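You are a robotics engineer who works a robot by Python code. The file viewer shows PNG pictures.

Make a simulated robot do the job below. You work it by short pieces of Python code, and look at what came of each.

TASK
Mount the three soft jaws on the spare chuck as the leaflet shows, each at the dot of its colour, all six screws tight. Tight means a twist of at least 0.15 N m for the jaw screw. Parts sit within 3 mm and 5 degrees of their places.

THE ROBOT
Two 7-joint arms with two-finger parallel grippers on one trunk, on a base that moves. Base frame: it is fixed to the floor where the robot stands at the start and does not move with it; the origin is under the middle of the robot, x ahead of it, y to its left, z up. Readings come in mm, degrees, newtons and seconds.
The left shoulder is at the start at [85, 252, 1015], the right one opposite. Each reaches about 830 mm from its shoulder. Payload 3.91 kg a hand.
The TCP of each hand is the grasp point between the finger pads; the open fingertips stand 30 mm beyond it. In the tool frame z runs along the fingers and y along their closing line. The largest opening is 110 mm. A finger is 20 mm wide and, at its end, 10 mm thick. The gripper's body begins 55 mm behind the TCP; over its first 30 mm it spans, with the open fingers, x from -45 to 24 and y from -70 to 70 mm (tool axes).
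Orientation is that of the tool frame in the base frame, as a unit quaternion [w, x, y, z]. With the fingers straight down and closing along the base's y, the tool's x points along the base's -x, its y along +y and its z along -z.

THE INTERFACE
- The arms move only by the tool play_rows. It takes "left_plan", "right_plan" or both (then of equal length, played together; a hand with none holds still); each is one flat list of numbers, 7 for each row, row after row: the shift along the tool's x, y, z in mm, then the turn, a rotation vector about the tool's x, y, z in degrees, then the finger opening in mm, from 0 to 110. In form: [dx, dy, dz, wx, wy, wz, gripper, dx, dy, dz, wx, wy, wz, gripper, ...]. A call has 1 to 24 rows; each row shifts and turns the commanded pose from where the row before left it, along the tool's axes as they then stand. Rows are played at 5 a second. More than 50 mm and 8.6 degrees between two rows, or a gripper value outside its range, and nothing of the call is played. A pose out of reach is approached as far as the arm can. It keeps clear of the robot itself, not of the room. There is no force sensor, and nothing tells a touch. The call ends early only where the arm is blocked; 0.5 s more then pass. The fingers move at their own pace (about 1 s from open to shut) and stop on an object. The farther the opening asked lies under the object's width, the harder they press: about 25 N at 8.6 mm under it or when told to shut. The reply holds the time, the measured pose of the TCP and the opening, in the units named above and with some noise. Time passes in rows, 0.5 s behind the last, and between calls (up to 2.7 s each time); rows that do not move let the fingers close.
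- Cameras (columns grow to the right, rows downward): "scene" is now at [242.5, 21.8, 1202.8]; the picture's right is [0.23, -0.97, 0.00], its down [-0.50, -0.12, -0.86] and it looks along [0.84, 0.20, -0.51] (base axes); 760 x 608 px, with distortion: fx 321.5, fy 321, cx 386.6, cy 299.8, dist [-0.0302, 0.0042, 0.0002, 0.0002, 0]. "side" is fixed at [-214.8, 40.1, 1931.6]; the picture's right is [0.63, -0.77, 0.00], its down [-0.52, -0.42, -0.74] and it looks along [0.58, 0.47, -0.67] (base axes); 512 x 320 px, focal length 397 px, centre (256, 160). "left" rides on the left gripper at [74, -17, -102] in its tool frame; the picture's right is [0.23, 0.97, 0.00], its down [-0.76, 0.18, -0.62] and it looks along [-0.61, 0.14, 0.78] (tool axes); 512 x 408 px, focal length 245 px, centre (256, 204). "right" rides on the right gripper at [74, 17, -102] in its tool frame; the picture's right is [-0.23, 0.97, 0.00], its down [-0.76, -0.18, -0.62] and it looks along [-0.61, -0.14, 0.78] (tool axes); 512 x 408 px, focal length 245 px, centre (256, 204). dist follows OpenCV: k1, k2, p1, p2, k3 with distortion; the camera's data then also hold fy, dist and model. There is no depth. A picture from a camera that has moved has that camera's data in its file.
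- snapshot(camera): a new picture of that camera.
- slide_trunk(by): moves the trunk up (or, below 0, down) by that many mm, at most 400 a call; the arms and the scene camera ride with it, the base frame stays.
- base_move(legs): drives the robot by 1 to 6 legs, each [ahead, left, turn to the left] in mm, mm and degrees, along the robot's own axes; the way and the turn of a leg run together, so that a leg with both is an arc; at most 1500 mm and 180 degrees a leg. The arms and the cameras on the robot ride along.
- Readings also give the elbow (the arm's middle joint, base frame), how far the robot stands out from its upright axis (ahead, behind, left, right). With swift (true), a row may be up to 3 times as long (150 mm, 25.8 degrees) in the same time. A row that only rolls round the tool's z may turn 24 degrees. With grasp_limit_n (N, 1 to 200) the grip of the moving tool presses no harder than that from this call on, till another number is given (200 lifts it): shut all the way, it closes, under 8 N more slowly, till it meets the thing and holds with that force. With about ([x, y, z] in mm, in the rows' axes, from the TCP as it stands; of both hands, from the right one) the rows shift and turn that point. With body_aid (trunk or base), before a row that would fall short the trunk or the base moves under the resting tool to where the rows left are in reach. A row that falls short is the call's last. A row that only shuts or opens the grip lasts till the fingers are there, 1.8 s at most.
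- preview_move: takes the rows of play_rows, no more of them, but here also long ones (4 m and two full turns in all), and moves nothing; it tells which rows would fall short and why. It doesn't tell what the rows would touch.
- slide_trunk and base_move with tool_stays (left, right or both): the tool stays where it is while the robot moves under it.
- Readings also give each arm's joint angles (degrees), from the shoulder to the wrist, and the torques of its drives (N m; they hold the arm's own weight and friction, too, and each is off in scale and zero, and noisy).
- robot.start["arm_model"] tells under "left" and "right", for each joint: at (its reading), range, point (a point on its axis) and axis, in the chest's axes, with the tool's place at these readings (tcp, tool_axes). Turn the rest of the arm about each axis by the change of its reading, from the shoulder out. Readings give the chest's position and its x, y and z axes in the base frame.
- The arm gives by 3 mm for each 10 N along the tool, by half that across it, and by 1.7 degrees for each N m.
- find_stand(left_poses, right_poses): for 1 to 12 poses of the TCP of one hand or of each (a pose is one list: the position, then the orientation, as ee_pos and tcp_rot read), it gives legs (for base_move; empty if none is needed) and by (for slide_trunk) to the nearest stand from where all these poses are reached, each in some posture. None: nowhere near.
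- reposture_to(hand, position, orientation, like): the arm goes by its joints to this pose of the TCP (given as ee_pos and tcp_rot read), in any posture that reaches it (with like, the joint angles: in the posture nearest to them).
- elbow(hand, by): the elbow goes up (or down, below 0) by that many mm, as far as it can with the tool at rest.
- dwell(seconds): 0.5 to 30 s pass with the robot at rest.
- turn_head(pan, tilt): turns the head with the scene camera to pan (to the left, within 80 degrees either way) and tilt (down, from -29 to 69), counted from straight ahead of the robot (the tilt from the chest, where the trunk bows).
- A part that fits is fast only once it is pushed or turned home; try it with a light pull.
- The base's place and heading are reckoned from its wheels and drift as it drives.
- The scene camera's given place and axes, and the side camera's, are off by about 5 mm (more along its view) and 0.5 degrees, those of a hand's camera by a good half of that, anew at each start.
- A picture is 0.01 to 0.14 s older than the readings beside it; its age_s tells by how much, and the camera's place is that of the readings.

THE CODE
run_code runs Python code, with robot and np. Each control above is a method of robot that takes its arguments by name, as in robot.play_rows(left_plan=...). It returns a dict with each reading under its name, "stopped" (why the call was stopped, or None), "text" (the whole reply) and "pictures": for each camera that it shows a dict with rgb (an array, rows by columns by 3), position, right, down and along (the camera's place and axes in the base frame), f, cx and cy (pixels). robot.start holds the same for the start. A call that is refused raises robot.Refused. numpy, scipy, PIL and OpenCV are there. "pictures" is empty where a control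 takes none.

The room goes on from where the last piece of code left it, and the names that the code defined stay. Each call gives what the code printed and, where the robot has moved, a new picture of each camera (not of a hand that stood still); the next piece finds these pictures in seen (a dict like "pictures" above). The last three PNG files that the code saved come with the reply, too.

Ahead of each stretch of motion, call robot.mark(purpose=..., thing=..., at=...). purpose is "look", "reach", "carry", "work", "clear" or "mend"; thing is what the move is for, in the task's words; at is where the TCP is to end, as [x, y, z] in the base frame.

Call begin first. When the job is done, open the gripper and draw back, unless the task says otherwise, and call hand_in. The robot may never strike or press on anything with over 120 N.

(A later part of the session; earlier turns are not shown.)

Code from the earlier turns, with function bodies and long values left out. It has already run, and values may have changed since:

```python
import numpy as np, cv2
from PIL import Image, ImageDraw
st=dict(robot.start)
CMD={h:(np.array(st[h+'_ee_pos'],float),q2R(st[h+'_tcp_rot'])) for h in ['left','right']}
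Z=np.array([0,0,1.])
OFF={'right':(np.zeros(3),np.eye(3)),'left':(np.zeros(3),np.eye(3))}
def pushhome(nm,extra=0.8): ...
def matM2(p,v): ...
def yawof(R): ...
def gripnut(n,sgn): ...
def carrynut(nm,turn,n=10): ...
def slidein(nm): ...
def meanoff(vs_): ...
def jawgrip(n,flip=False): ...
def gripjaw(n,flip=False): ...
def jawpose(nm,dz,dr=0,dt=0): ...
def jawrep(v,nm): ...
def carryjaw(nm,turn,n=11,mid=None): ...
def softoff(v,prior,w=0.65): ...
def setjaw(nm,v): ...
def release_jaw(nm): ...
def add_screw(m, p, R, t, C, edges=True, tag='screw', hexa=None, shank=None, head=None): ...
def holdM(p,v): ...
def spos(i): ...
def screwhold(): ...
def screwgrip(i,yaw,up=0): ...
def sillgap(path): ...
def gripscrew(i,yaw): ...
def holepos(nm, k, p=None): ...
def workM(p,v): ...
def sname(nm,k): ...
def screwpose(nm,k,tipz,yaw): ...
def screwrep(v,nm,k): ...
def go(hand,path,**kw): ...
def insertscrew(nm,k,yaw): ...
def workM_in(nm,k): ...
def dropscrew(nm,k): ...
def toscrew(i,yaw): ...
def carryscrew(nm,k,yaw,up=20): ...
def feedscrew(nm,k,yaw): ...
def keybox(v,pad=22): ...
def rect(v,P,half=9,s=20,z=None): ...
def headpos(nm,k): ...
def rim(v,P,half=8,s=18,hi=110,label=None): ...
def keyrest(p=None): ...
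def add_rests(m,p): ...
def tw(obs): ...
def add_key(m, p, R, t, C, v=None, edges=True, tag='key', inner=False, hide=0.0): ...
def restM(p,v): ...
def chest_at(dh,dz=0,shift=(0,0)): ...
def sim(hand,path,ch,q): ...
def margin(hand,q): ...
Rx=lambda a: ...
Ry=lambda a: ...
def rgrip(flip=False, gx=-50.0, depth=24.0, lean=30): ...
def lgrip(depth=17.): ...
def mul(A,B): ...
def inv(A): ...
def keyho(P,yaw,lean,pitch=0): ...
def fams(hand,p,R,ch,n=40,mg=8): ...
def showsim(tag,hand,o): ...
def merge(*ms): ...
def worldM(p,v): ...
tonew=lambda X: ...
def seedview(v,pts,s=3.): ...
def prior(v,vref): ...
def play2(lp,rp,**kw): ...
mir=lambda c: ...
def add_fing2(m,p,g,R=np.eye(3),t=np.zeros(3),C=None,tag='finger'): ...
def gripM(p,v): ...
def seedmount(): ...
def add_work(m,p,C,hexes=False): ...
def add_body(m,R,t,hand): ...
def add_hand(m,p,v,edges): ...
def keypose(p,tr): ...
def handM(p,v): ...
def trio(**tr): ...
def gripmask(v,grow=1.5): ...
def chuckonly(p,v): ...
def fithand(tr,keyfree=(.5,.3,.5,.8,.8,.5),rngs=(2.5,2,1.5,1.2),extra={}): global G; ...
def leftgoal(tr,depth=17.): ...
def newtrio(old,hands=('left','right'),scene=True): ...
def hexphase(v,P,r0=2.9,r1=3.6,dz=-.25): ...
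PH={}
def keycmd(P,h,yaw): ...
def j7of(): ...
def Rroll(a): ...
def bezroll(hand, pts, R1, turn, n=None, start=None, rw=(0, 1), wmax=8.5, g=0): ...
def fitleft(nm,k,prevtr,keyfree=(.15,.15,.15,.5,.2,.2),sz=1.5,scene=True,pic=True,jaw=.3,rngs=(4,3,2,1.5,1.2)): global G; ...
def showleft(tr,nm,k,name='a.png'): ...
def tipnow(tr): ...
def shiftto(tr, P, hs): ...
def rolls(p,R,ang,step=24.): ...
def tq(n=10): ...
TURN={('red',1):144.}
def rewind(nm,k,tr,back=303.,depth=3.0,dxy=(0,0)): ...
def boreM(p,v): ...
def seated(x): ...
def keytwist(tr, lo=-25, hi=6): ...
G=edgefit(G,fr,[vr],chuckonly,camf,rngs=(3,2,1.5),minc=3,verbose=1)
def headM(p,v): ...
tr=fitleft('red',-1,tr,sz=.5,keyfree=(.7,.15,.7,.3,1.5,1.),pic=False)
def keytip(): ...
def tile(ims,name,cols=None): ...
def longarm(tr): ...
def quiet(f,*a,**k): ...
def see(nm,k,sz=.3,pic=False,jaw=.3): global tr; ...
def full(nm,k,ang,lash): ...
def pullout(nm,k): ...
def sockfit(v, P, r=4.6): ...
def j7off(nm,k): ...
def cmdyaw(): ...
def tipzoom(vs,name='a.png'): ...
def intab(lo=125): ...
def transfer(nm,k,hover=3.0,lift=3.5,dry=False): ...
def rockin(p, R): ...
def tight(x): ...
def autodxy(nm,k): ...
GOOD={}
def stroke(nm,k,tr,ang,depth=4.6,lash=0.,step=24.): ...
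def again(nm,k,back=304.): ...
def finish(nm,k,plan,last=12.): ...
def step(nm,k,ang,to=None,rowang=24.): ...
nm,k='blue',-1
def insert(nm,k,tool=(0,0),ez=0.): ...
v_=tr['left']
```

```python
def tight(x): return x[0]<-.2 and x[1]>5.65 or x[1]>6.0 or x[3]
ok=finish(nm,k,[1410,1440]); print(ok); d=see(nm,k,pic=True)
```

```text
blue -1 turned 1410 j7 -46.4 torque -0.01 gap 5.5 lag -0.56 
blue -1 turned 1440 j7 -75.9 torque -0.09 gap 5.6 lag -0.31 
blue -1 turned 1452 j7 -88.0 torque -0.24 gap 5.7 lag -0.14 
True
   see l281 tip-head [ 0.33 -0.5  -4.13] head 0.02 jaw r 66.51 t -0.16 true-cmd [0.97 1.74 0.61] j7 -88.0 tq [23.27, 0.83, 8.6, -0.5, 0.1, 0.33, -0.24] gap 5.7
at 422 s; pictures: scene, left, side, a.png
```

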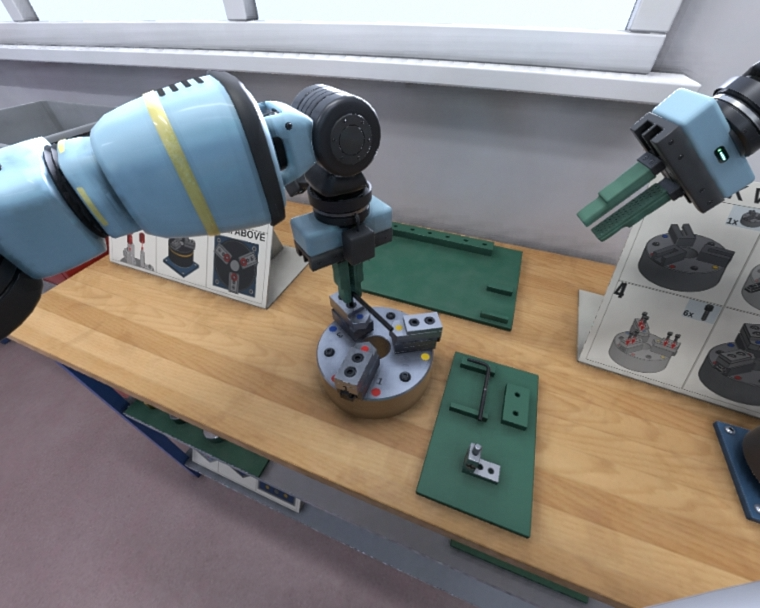

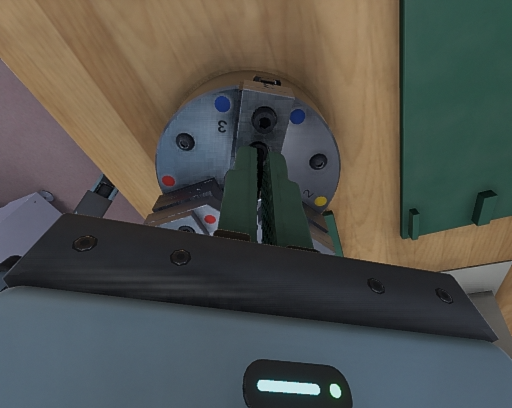

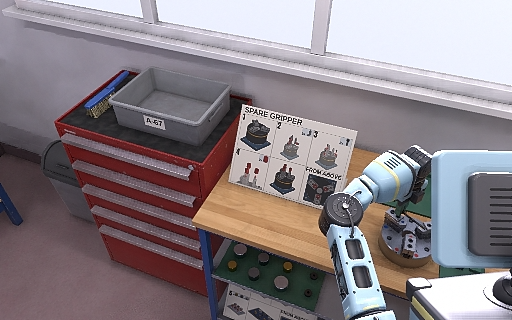

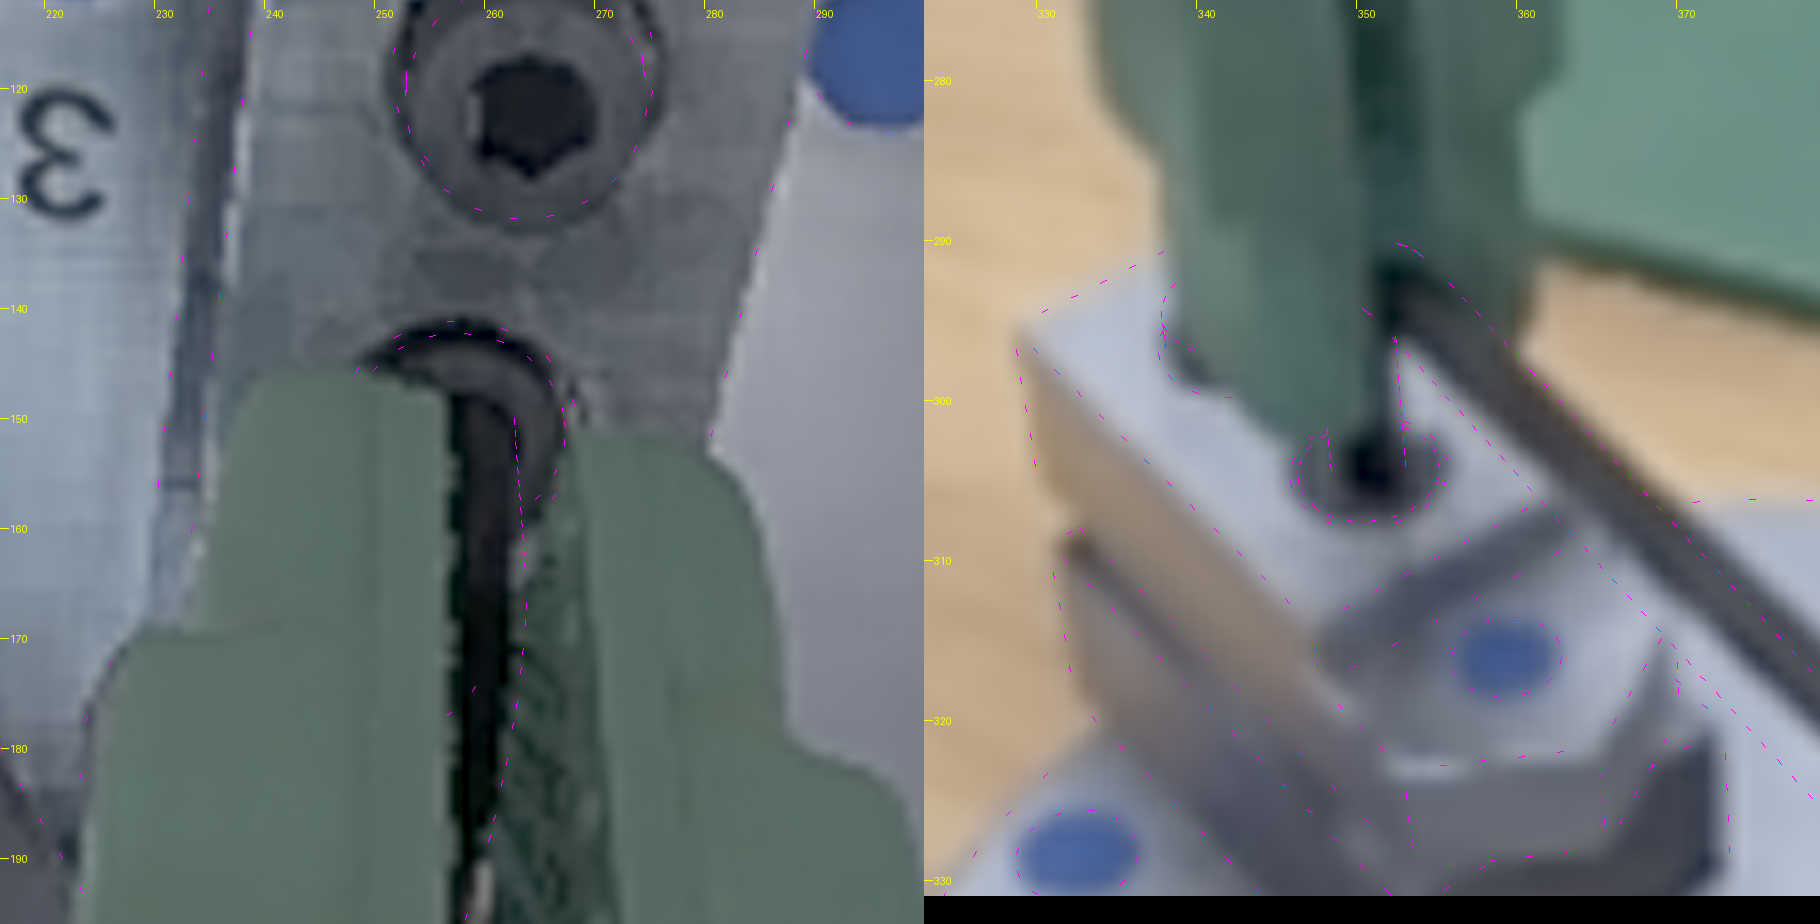

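```python
x=step(nm,k,7.)
free=pullout(nm,k); print(free)
d=see(nm,k); tipzoom(['l259',tr['left']],'b.png')
G['wbo_z']=5.1; P=headpos('blue',1); ims=[]
for v in ['l261','l263','l265','l269','l273','l277','l281',tr['left']]:
    try: print(v,sockfit(v,P)); ims.append(rim(v,P))
    except Exception as e: print(v,e)
W=ims[0].width; sheet=Image.new('RGB',(W*4,W*2))
for i,im in enumerate(ims): sheet.paste(im,((i%4)*W,(i//4)*W))
sheet.save('a.png')
```

```text
blue -1 turned 1459 j7 -94.7 torque -0.28 gap 6.0 lag 0.12 
eased 13.1 err [ 1.57 -0.59 -0.3 ] tq [25.36, 1.28, 9.07, -1.08, 0.01, -0.13, -0.01] gap 5.6
False
   see l283 tip-head [ 1.07 -1.77  1.26] head -0.01 jaw r 66.47 t -0.12 true-cmd [ 1.2   0.51 -0.04] j7 -82.4 tq [25.36, 1.28, 9.07, -1.08, 0.01, -0.13, -0.01] gap 5.6
l261 (array([ 0.23, -0.21]), [(26.0, 0.03), (26.6, 0.04)])
l263 (array([ 0.21, -0.29]), [None, None])
l265 (array([ 0.01, -0.25]), [(30.9, 0.12), (30.7, 0.18)])
l269 (array([-0.04, -0.38]), [(31.4, 0.09), (30.0, 0.14)])
l273 (array([ 0.27, -0.18]), [(32.6, 0.12), (30.6, 0.19)])
l277 (array([ 0.1 , -0.13]), [(31.2, 0.11), (31.5, 0.18)])
l281 (array([ 0.29, -0.57]), [(29.7, 0.12), (30.3, 0.15)])
l283 (array([ 0.13, -0.59]), [(29.7, 0.06), (29.2, 0.11)])
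at 424 s; pictures: scene, left, side, b.png, a.png
```

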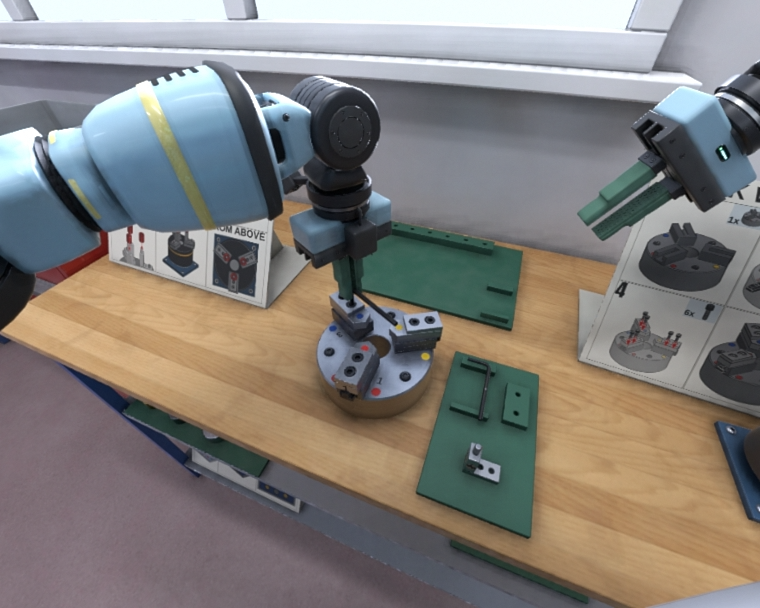

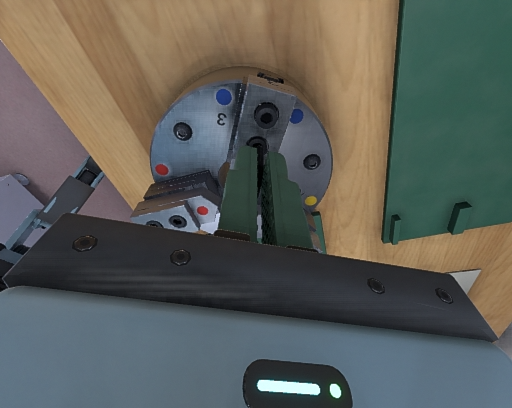

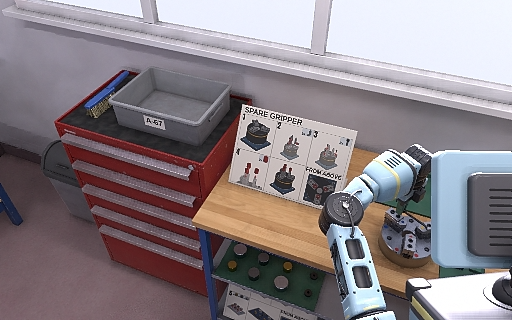

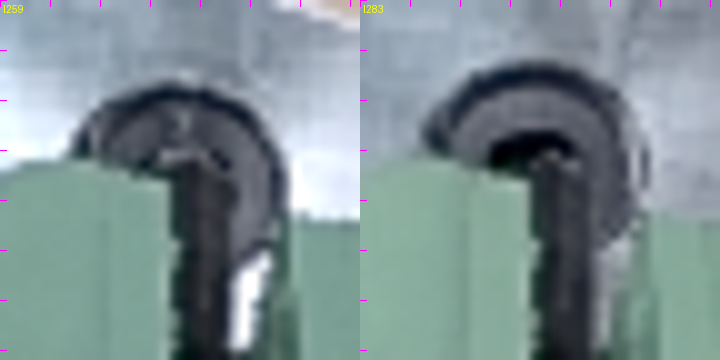

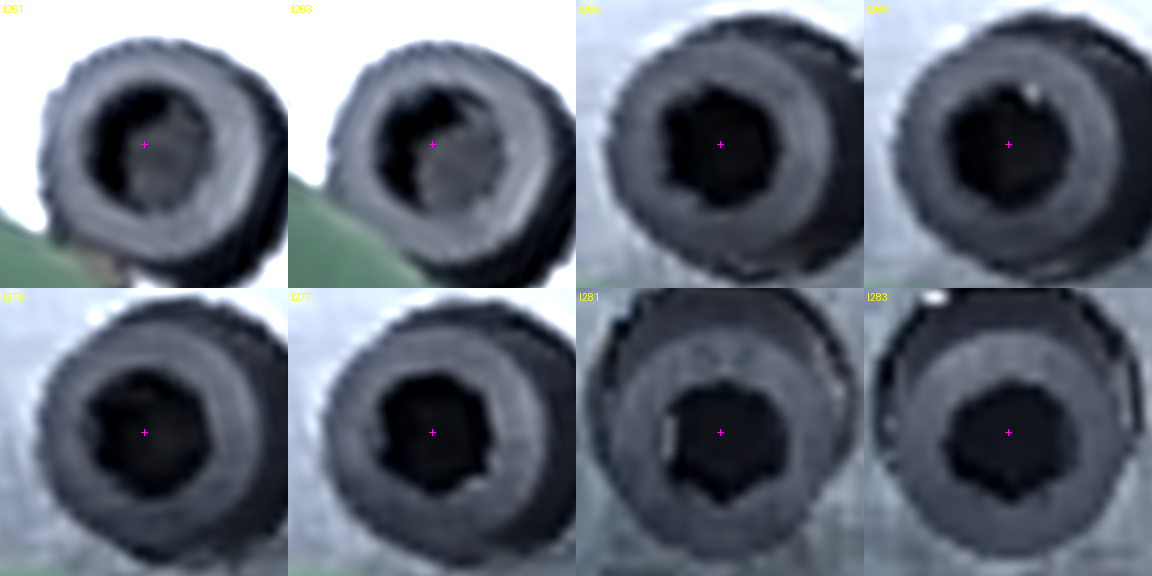

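```python
nm,k='blue',1; PH[(nm,k)]=30.3-3.5; G['wbo_x']=.15; G['wbo_y']=-.4; OFF['left']=(np.array([.45,1.0,-.4]),OFF['left'][1])
transfer(nm,k); d=see(nm,k,pic=True); tipzoom(['l233','l261',tr['left']],'b.png'); print(CMD['left'][0]+CMD['left'][1][:,2]*50.6-headpos(nm,k), G['wbo_x'],G['wbo_y'])
```

```text
yaw 150.8 from -101.7 q [ 144.    4. -114.   67.  121.  -81.  162.] rows 14 clear over heads [3.4 4.8]
allowed [330.0, -10.0]
   see l285 tip-head [-0.24  0.16  3.  ] head 5.06 jaw r 66.48 t -0.18 true-cmd [ 0.31  1.63 -0.44] j7 161.3 tq [24.76, 1.1, 7.63, -3.96, 0.03, -0.01, 0.02] gap 5.6
[ 0.38 -1.46  3.94] -0.04995131077703199 -0.13599472698764345
at 427 s; pictures: scene, left, side, a.png, b.png
```

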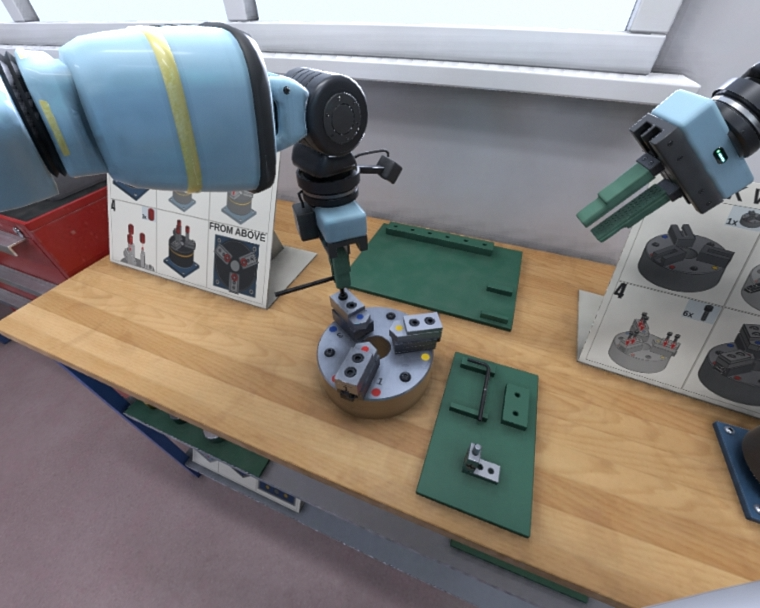

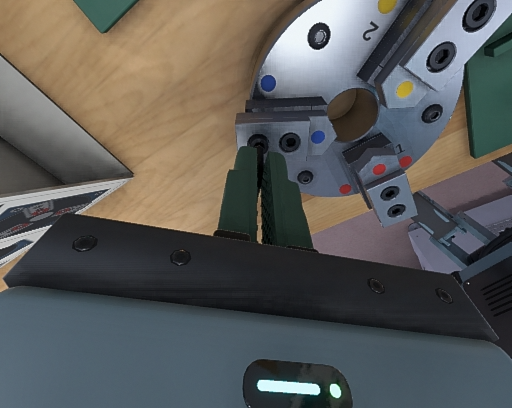

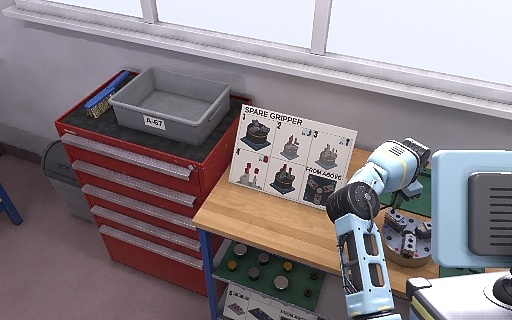

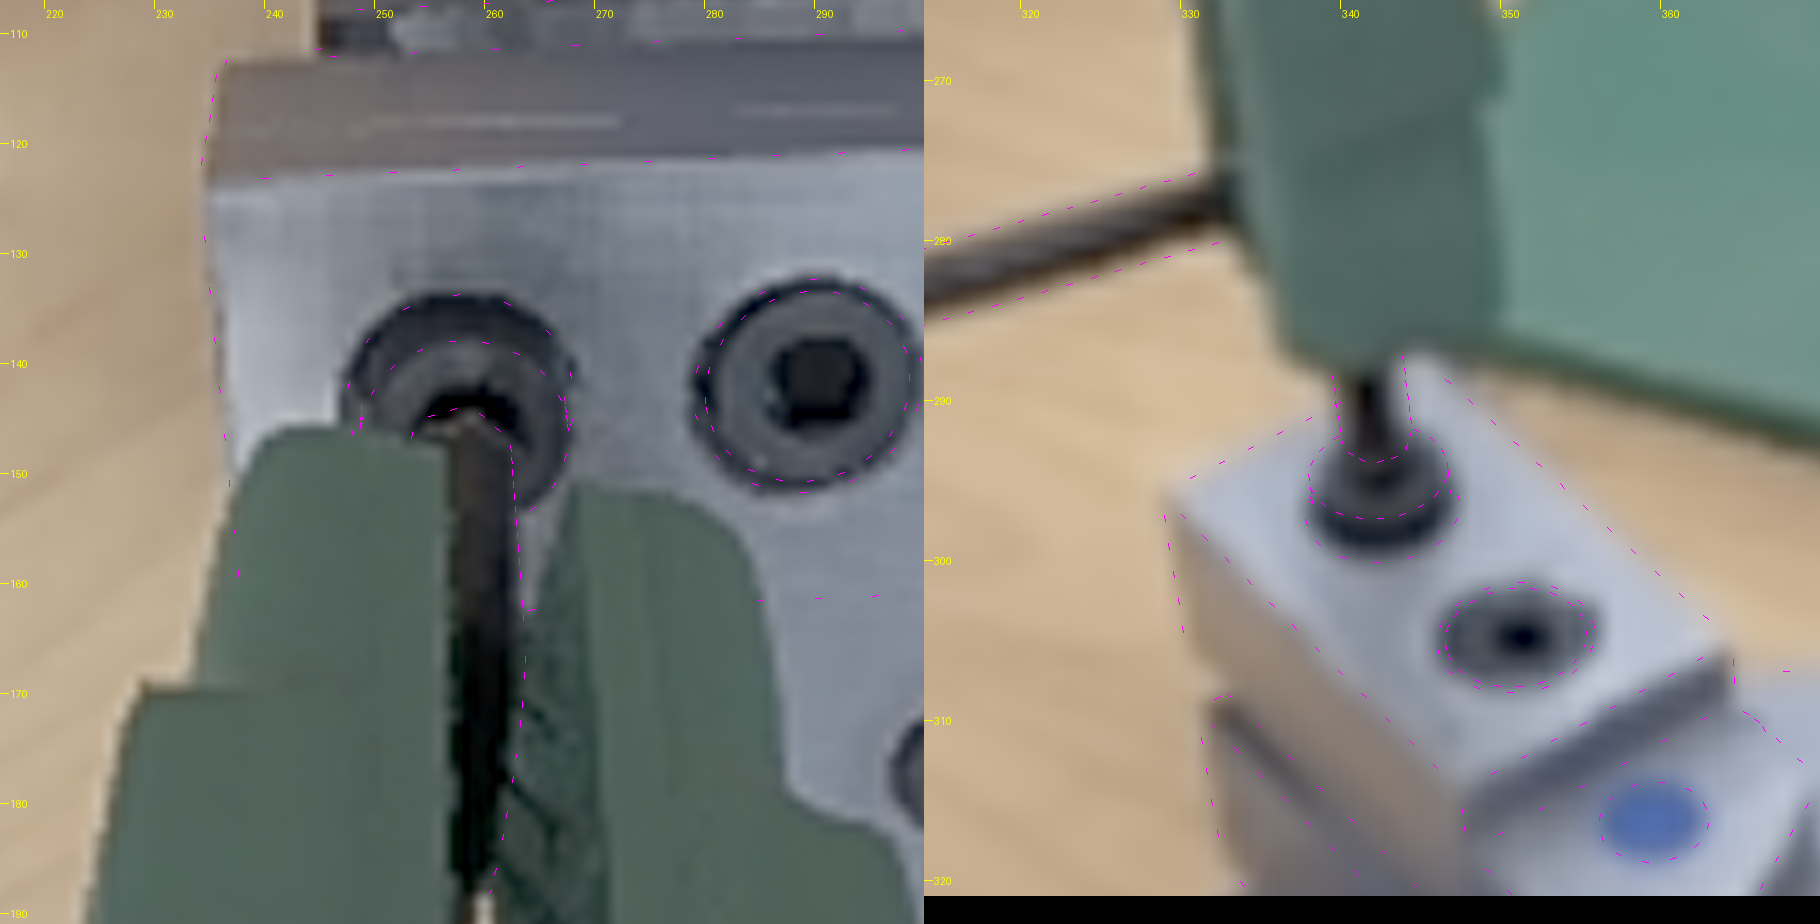

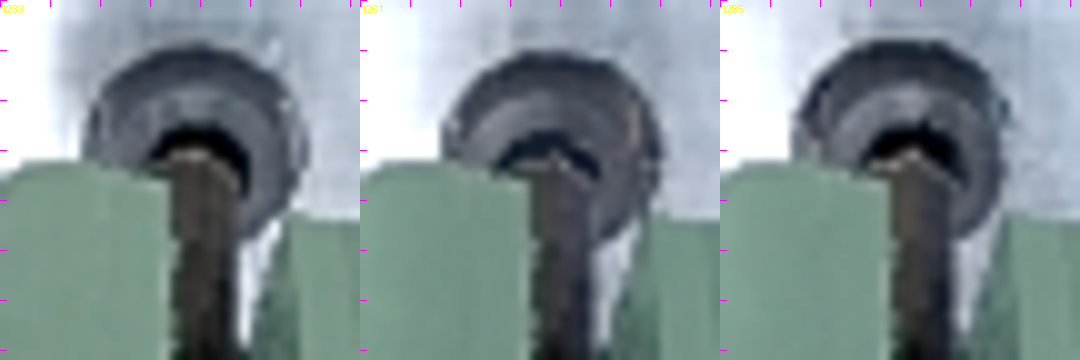

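```python
insert(nm,k,tool=(.27,-.05),ez=.2); v_=tr['left']
print(st.get("left joints allow a turn about the tool's z of"),j7of(),GOOD[(nm,k)]-headpos(nm,k)[:2],GOOD[('blue',-1)]-headpos('blue',-1)[:2])
full(nm,k,(j7of()+157)/.98,0); showleft(tr,nm,k); tipzoom([v_,tr['left']],'b.png')
```

```text
see l287 tip-head [ 0.26 -0.49 -3.35] head 4.94 jaw r 66.47 t -0.17 true-cmd [ 0.5   0.92 -0.52] j7 154.3 tq [24.95, 1.81, 7.69, -3.42, 0.02, -0.01, -0.05] gap 5.6
[330.0, -20.0] 154.3 [ 0.8  -1.62] [-0.04 -1.67]
turned 321.6530612244898 allowed [10.0, -350.0]
   see l289 tip-head [ 0.06 -0.65 -4.19] head 3.76 jaw r 66.49 t -0.28 true-cmd [ 0.68  0.84 -0.85] j7 -159.0 tq [25.5, 0.5, 9.09, -0.88, -0.05, 0.08, -0.03] gap 5.6
at 432 s; pictures: scene, left, side, a.png, b.png
```

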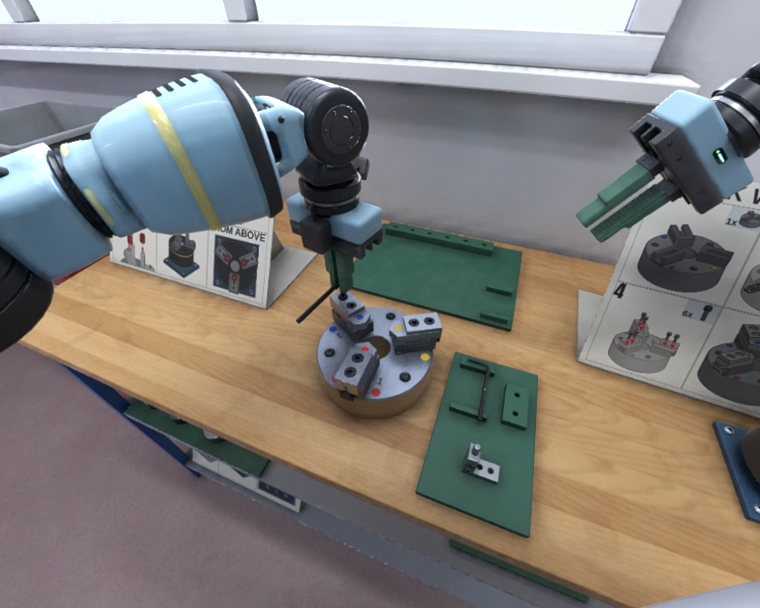

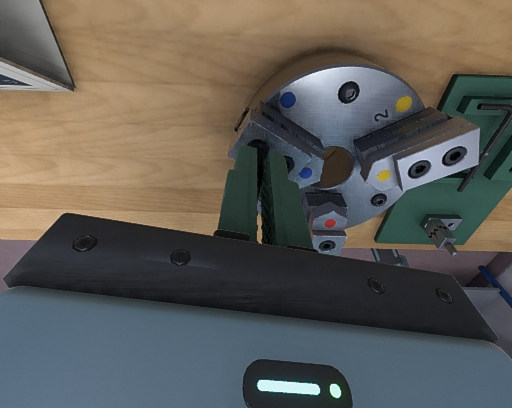

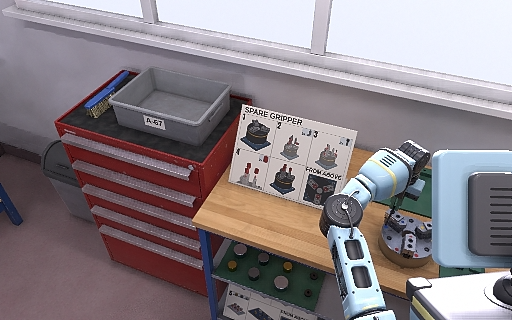

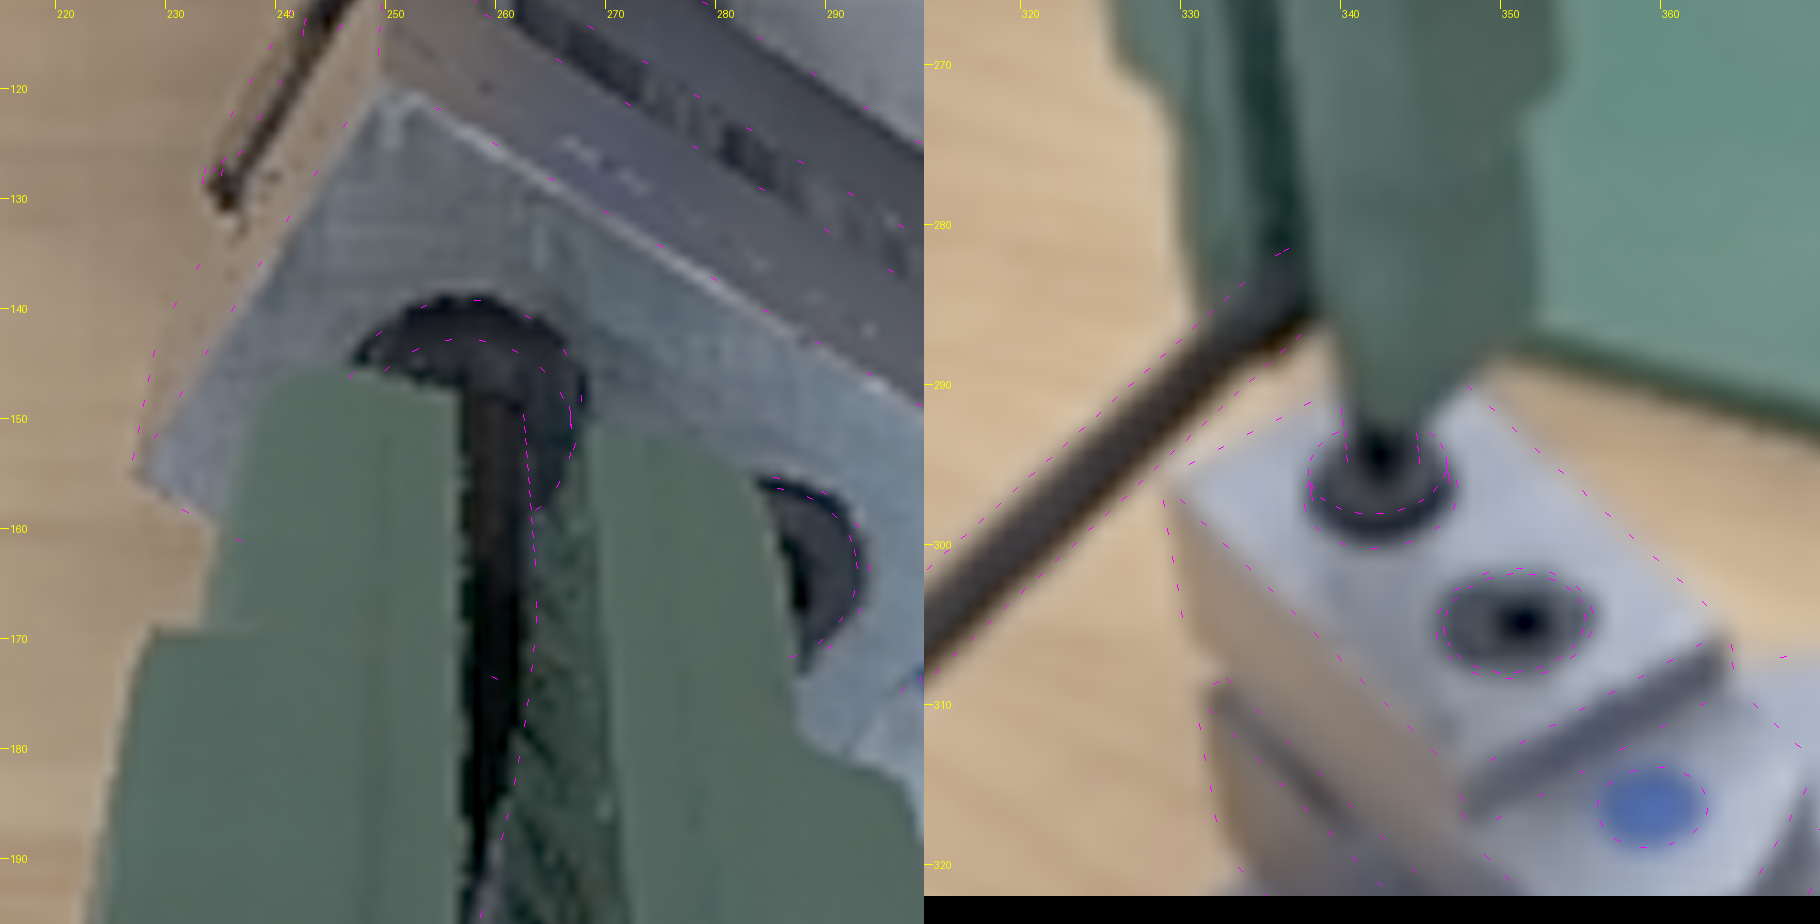

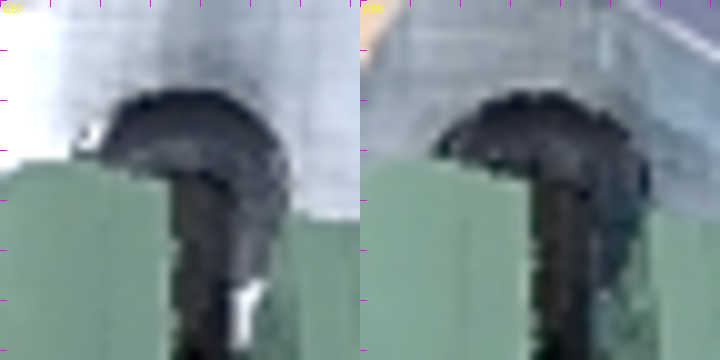

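```python
GOOD[(nm,k)]+=[-.4,-.15]
for i in range(3):
    again(nm,k); full(nm,k,296,0)
again(nm,k); showleft(tr,nm,k)
```

```text
see l291 tip-head [ 0.08 -0.6  -1.66] head 3.7 jaw r 66.47 t -0.26 true-cmd [0.52 0.69 0.64] j7 133.2 tq [23.85, 1.75, 7.42, -3.44, -0.44, 0.57, -0.04] gap 5.6
turned 621.6530612244899 allowed [10.0, -350.0]
   see l293 tip-head [ 0.15 -0.7  -4.56] head 2.56 jaw r 66.50 t -0.32 true-cmd [ 1.29  1.1  -0.05] j7 -159.4 tq [24.92, 0.3, 8.25, -0.92, 0.22, 0.06, -0.04] gap 5.6
   see l295 tip-head [ 0.11 -0.51 -3.15] head 2.43 jaw r 66.45 t -0.25 true-cmd [ 0.74  1.1  -0.13] j7 132.6 tq [25.67, 1.86, 7.5, -4.08, -0.43, 0.41, 0.0] gap 5.5
turned 921.6530612244899 allowed [10.0, -350.0]
   see l297 tip-head [ 0.14 -0.66 -4.47] head 1.45 jaw r 66.53 t -0.28 true-cmd [ 1.24  1.02 -0.57] j7 -159.2 tq [25.3, 0.79, 8.93, -0.67, 0.09, 0.25, -0.03] gap 5.5
   see l299 tip-head [ 0.12 -0.55 -2.6 ] head 1.31 jaw r 66.42 t -0.20 true-cmd [ 0.53  0.88 -0.11] j7 132.9 tq [25.84, 1.07, 7.11, -3.43, -0.07, -0.07, -0.06] gap 5.5
turned 1221.6530612244899 allowed [10.0, -350.0]
   see l301 tip-head [ 0.16 -0.63 -4.24] head 0.23 jaw r 66.45 t -0.28 true-cmd [ 0.89  1.07 -0.42] j7 -159.1 tq [26.12, 0.25, 8.26, -0.71, 0.03, -0.1, -0.03] gap 5.5
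   see l303 tip-head [ 0.12 -0.6  -2.47] head 0.12 jaw r 66.49 t -0.21 true-cmd [0.49 0.61 0.2 ] j7 133.1 tq [24.86, 1.6, 7.14, -2.8, -0.03, 0.0, -0.05] gap 5.5
at 459 s; pictures: scene, left, side, a.png
```

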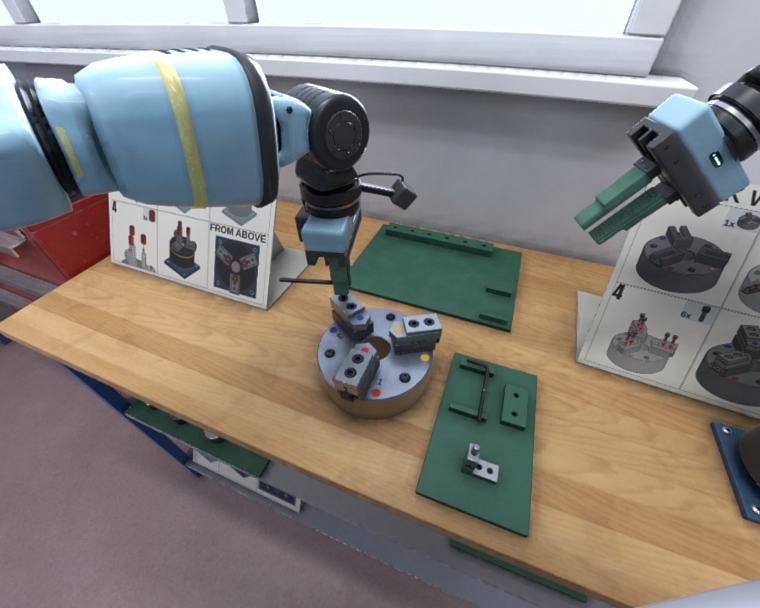

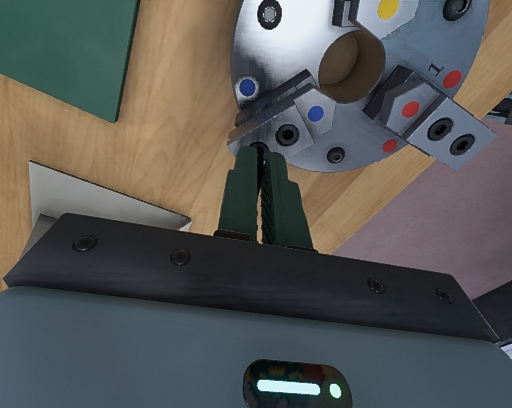

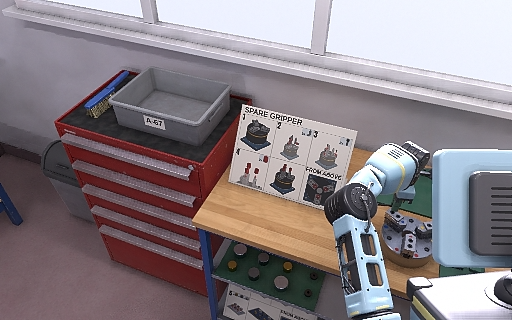

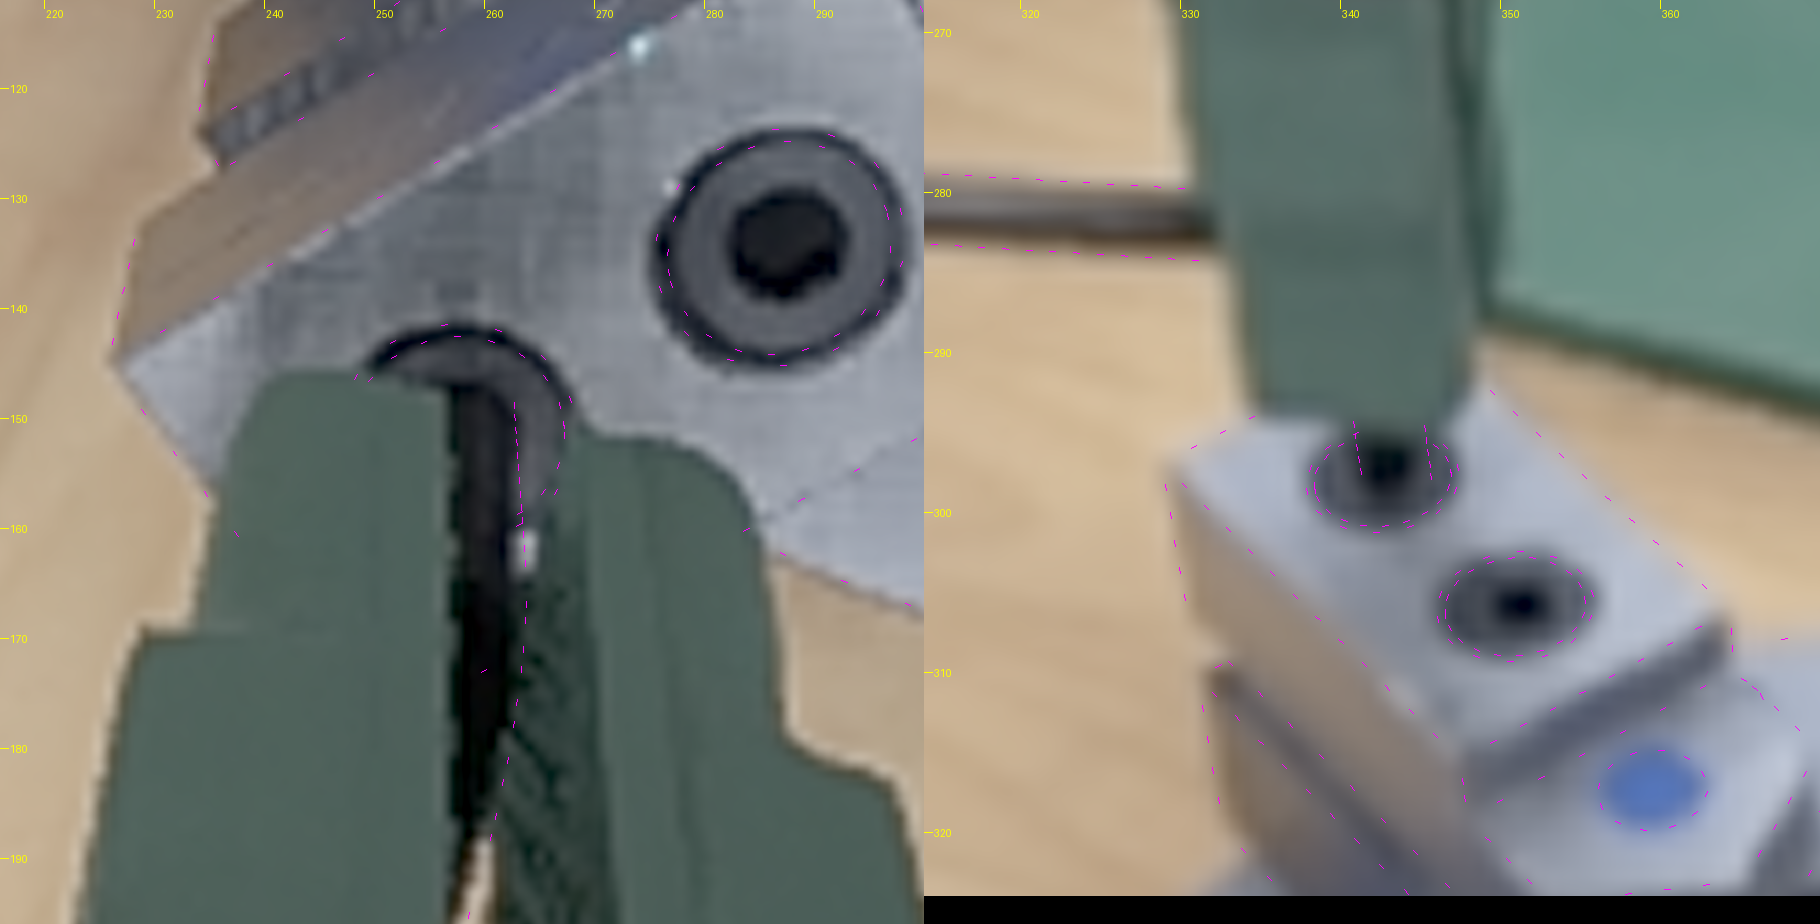

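```python
p0,R0=CMD['left']; d=tipnow(tr)-headpos(nm,k); p=np.r_[GOOD[(nm,k)]+[-.5,.6],p0[2]-max(0,4.5+d[2])]
x=step(nm,k,1416-TURN[(nm,k)],to=p)
if x[0]>-.12: x=step(nm,k,24,to=p+[-.3,.4,0])
while not (x[0]<-.2 and x[1]>5.85 or x[1]>6.0 or x[3]):
    x=step(nm,k,12 if x[0]>-.16 else 7)
d=see(nm,k,pic=True)
```

```text
blue 1 turned 1416 j7 -53.8 torque 0.04 gap 5.5 lag -0.8 
blue 1 turned 1440 j7 -77.4 torque -0.02 gap 5.5 lag -0.74 
blue 1 turned 1452 j7 -89.4 torque -0.2 gap 5.6 lag -0.53 
blue 1 turned 1459 j7 -96.3 torque -0.25 gap 6.0 lag -0.59 
   see l305 tip-head [ 0.37 -0.17 -4.23] head -0.0 jaw r 66.57 t -0.23 true-cmd [1.19 1.39 0.35] j7 -96.3 tq [24.39, 0.67, 7.88, -0.09, 0.09, -0.16, -0.25] gap 6.0
at 463 s; pictures: scene, left, side, a.png
```

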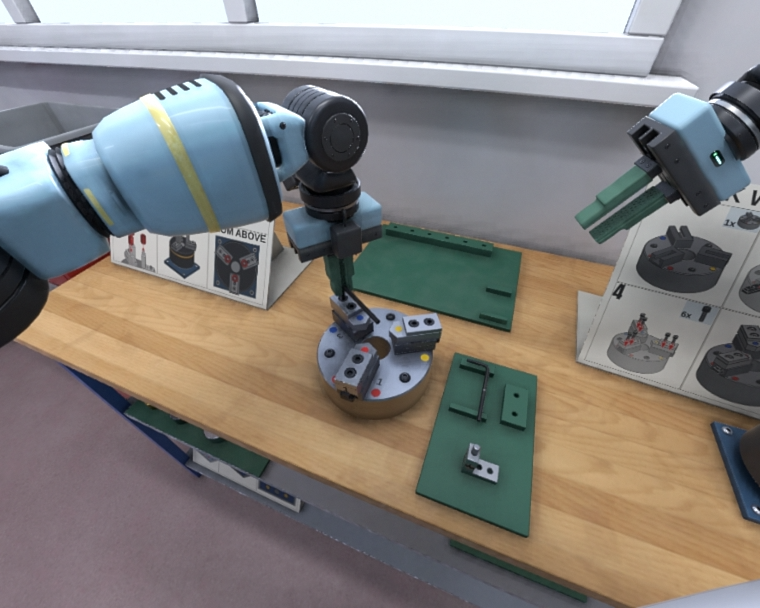

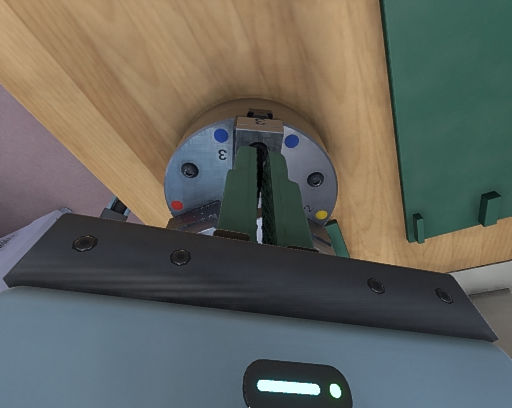

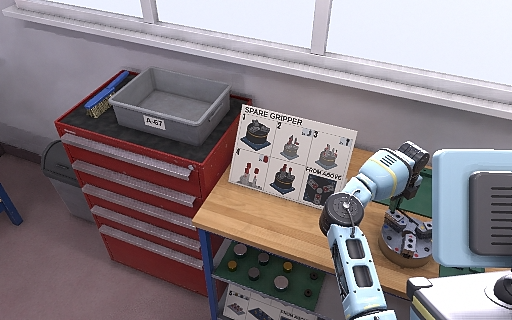

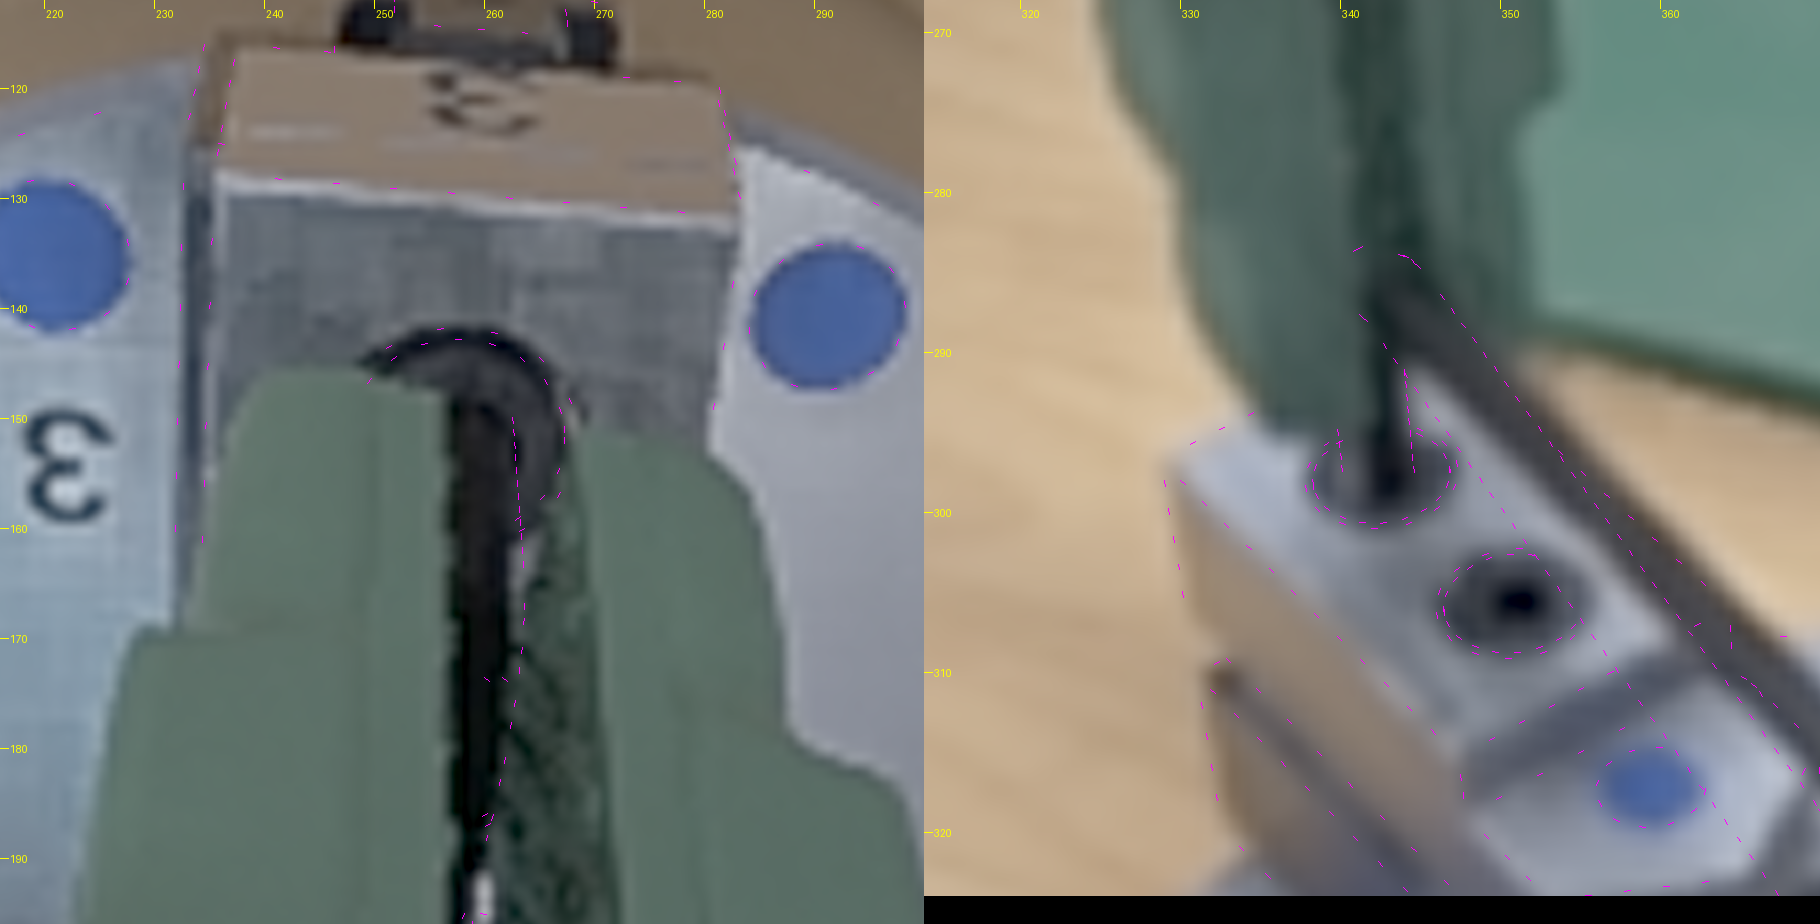

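```python
free=pullout(nm,k); print(free); d=see(nm,k); tipzoom(['l283',tr['left']],'b.png')
```

```text
eased 13.1 err [-0.05  0.04  0.57] tq [26.38, 0.35, 8.76, -1.42, 0.06, -0.12, 0.03] gap 5.4
False
   see l307 tip-head [ 0.3  -0.28  1.79] head -0.16 jaw r 66.57 t -0.16 true-cmd [0.87 1.34 0.22] j7 -83.7 tq [26.38, 0.35, 8.76, -1.42, 0.06, -0.12, 0.03] gap 5.4
at 465 s; pictures: scene, left, side, b.png
```

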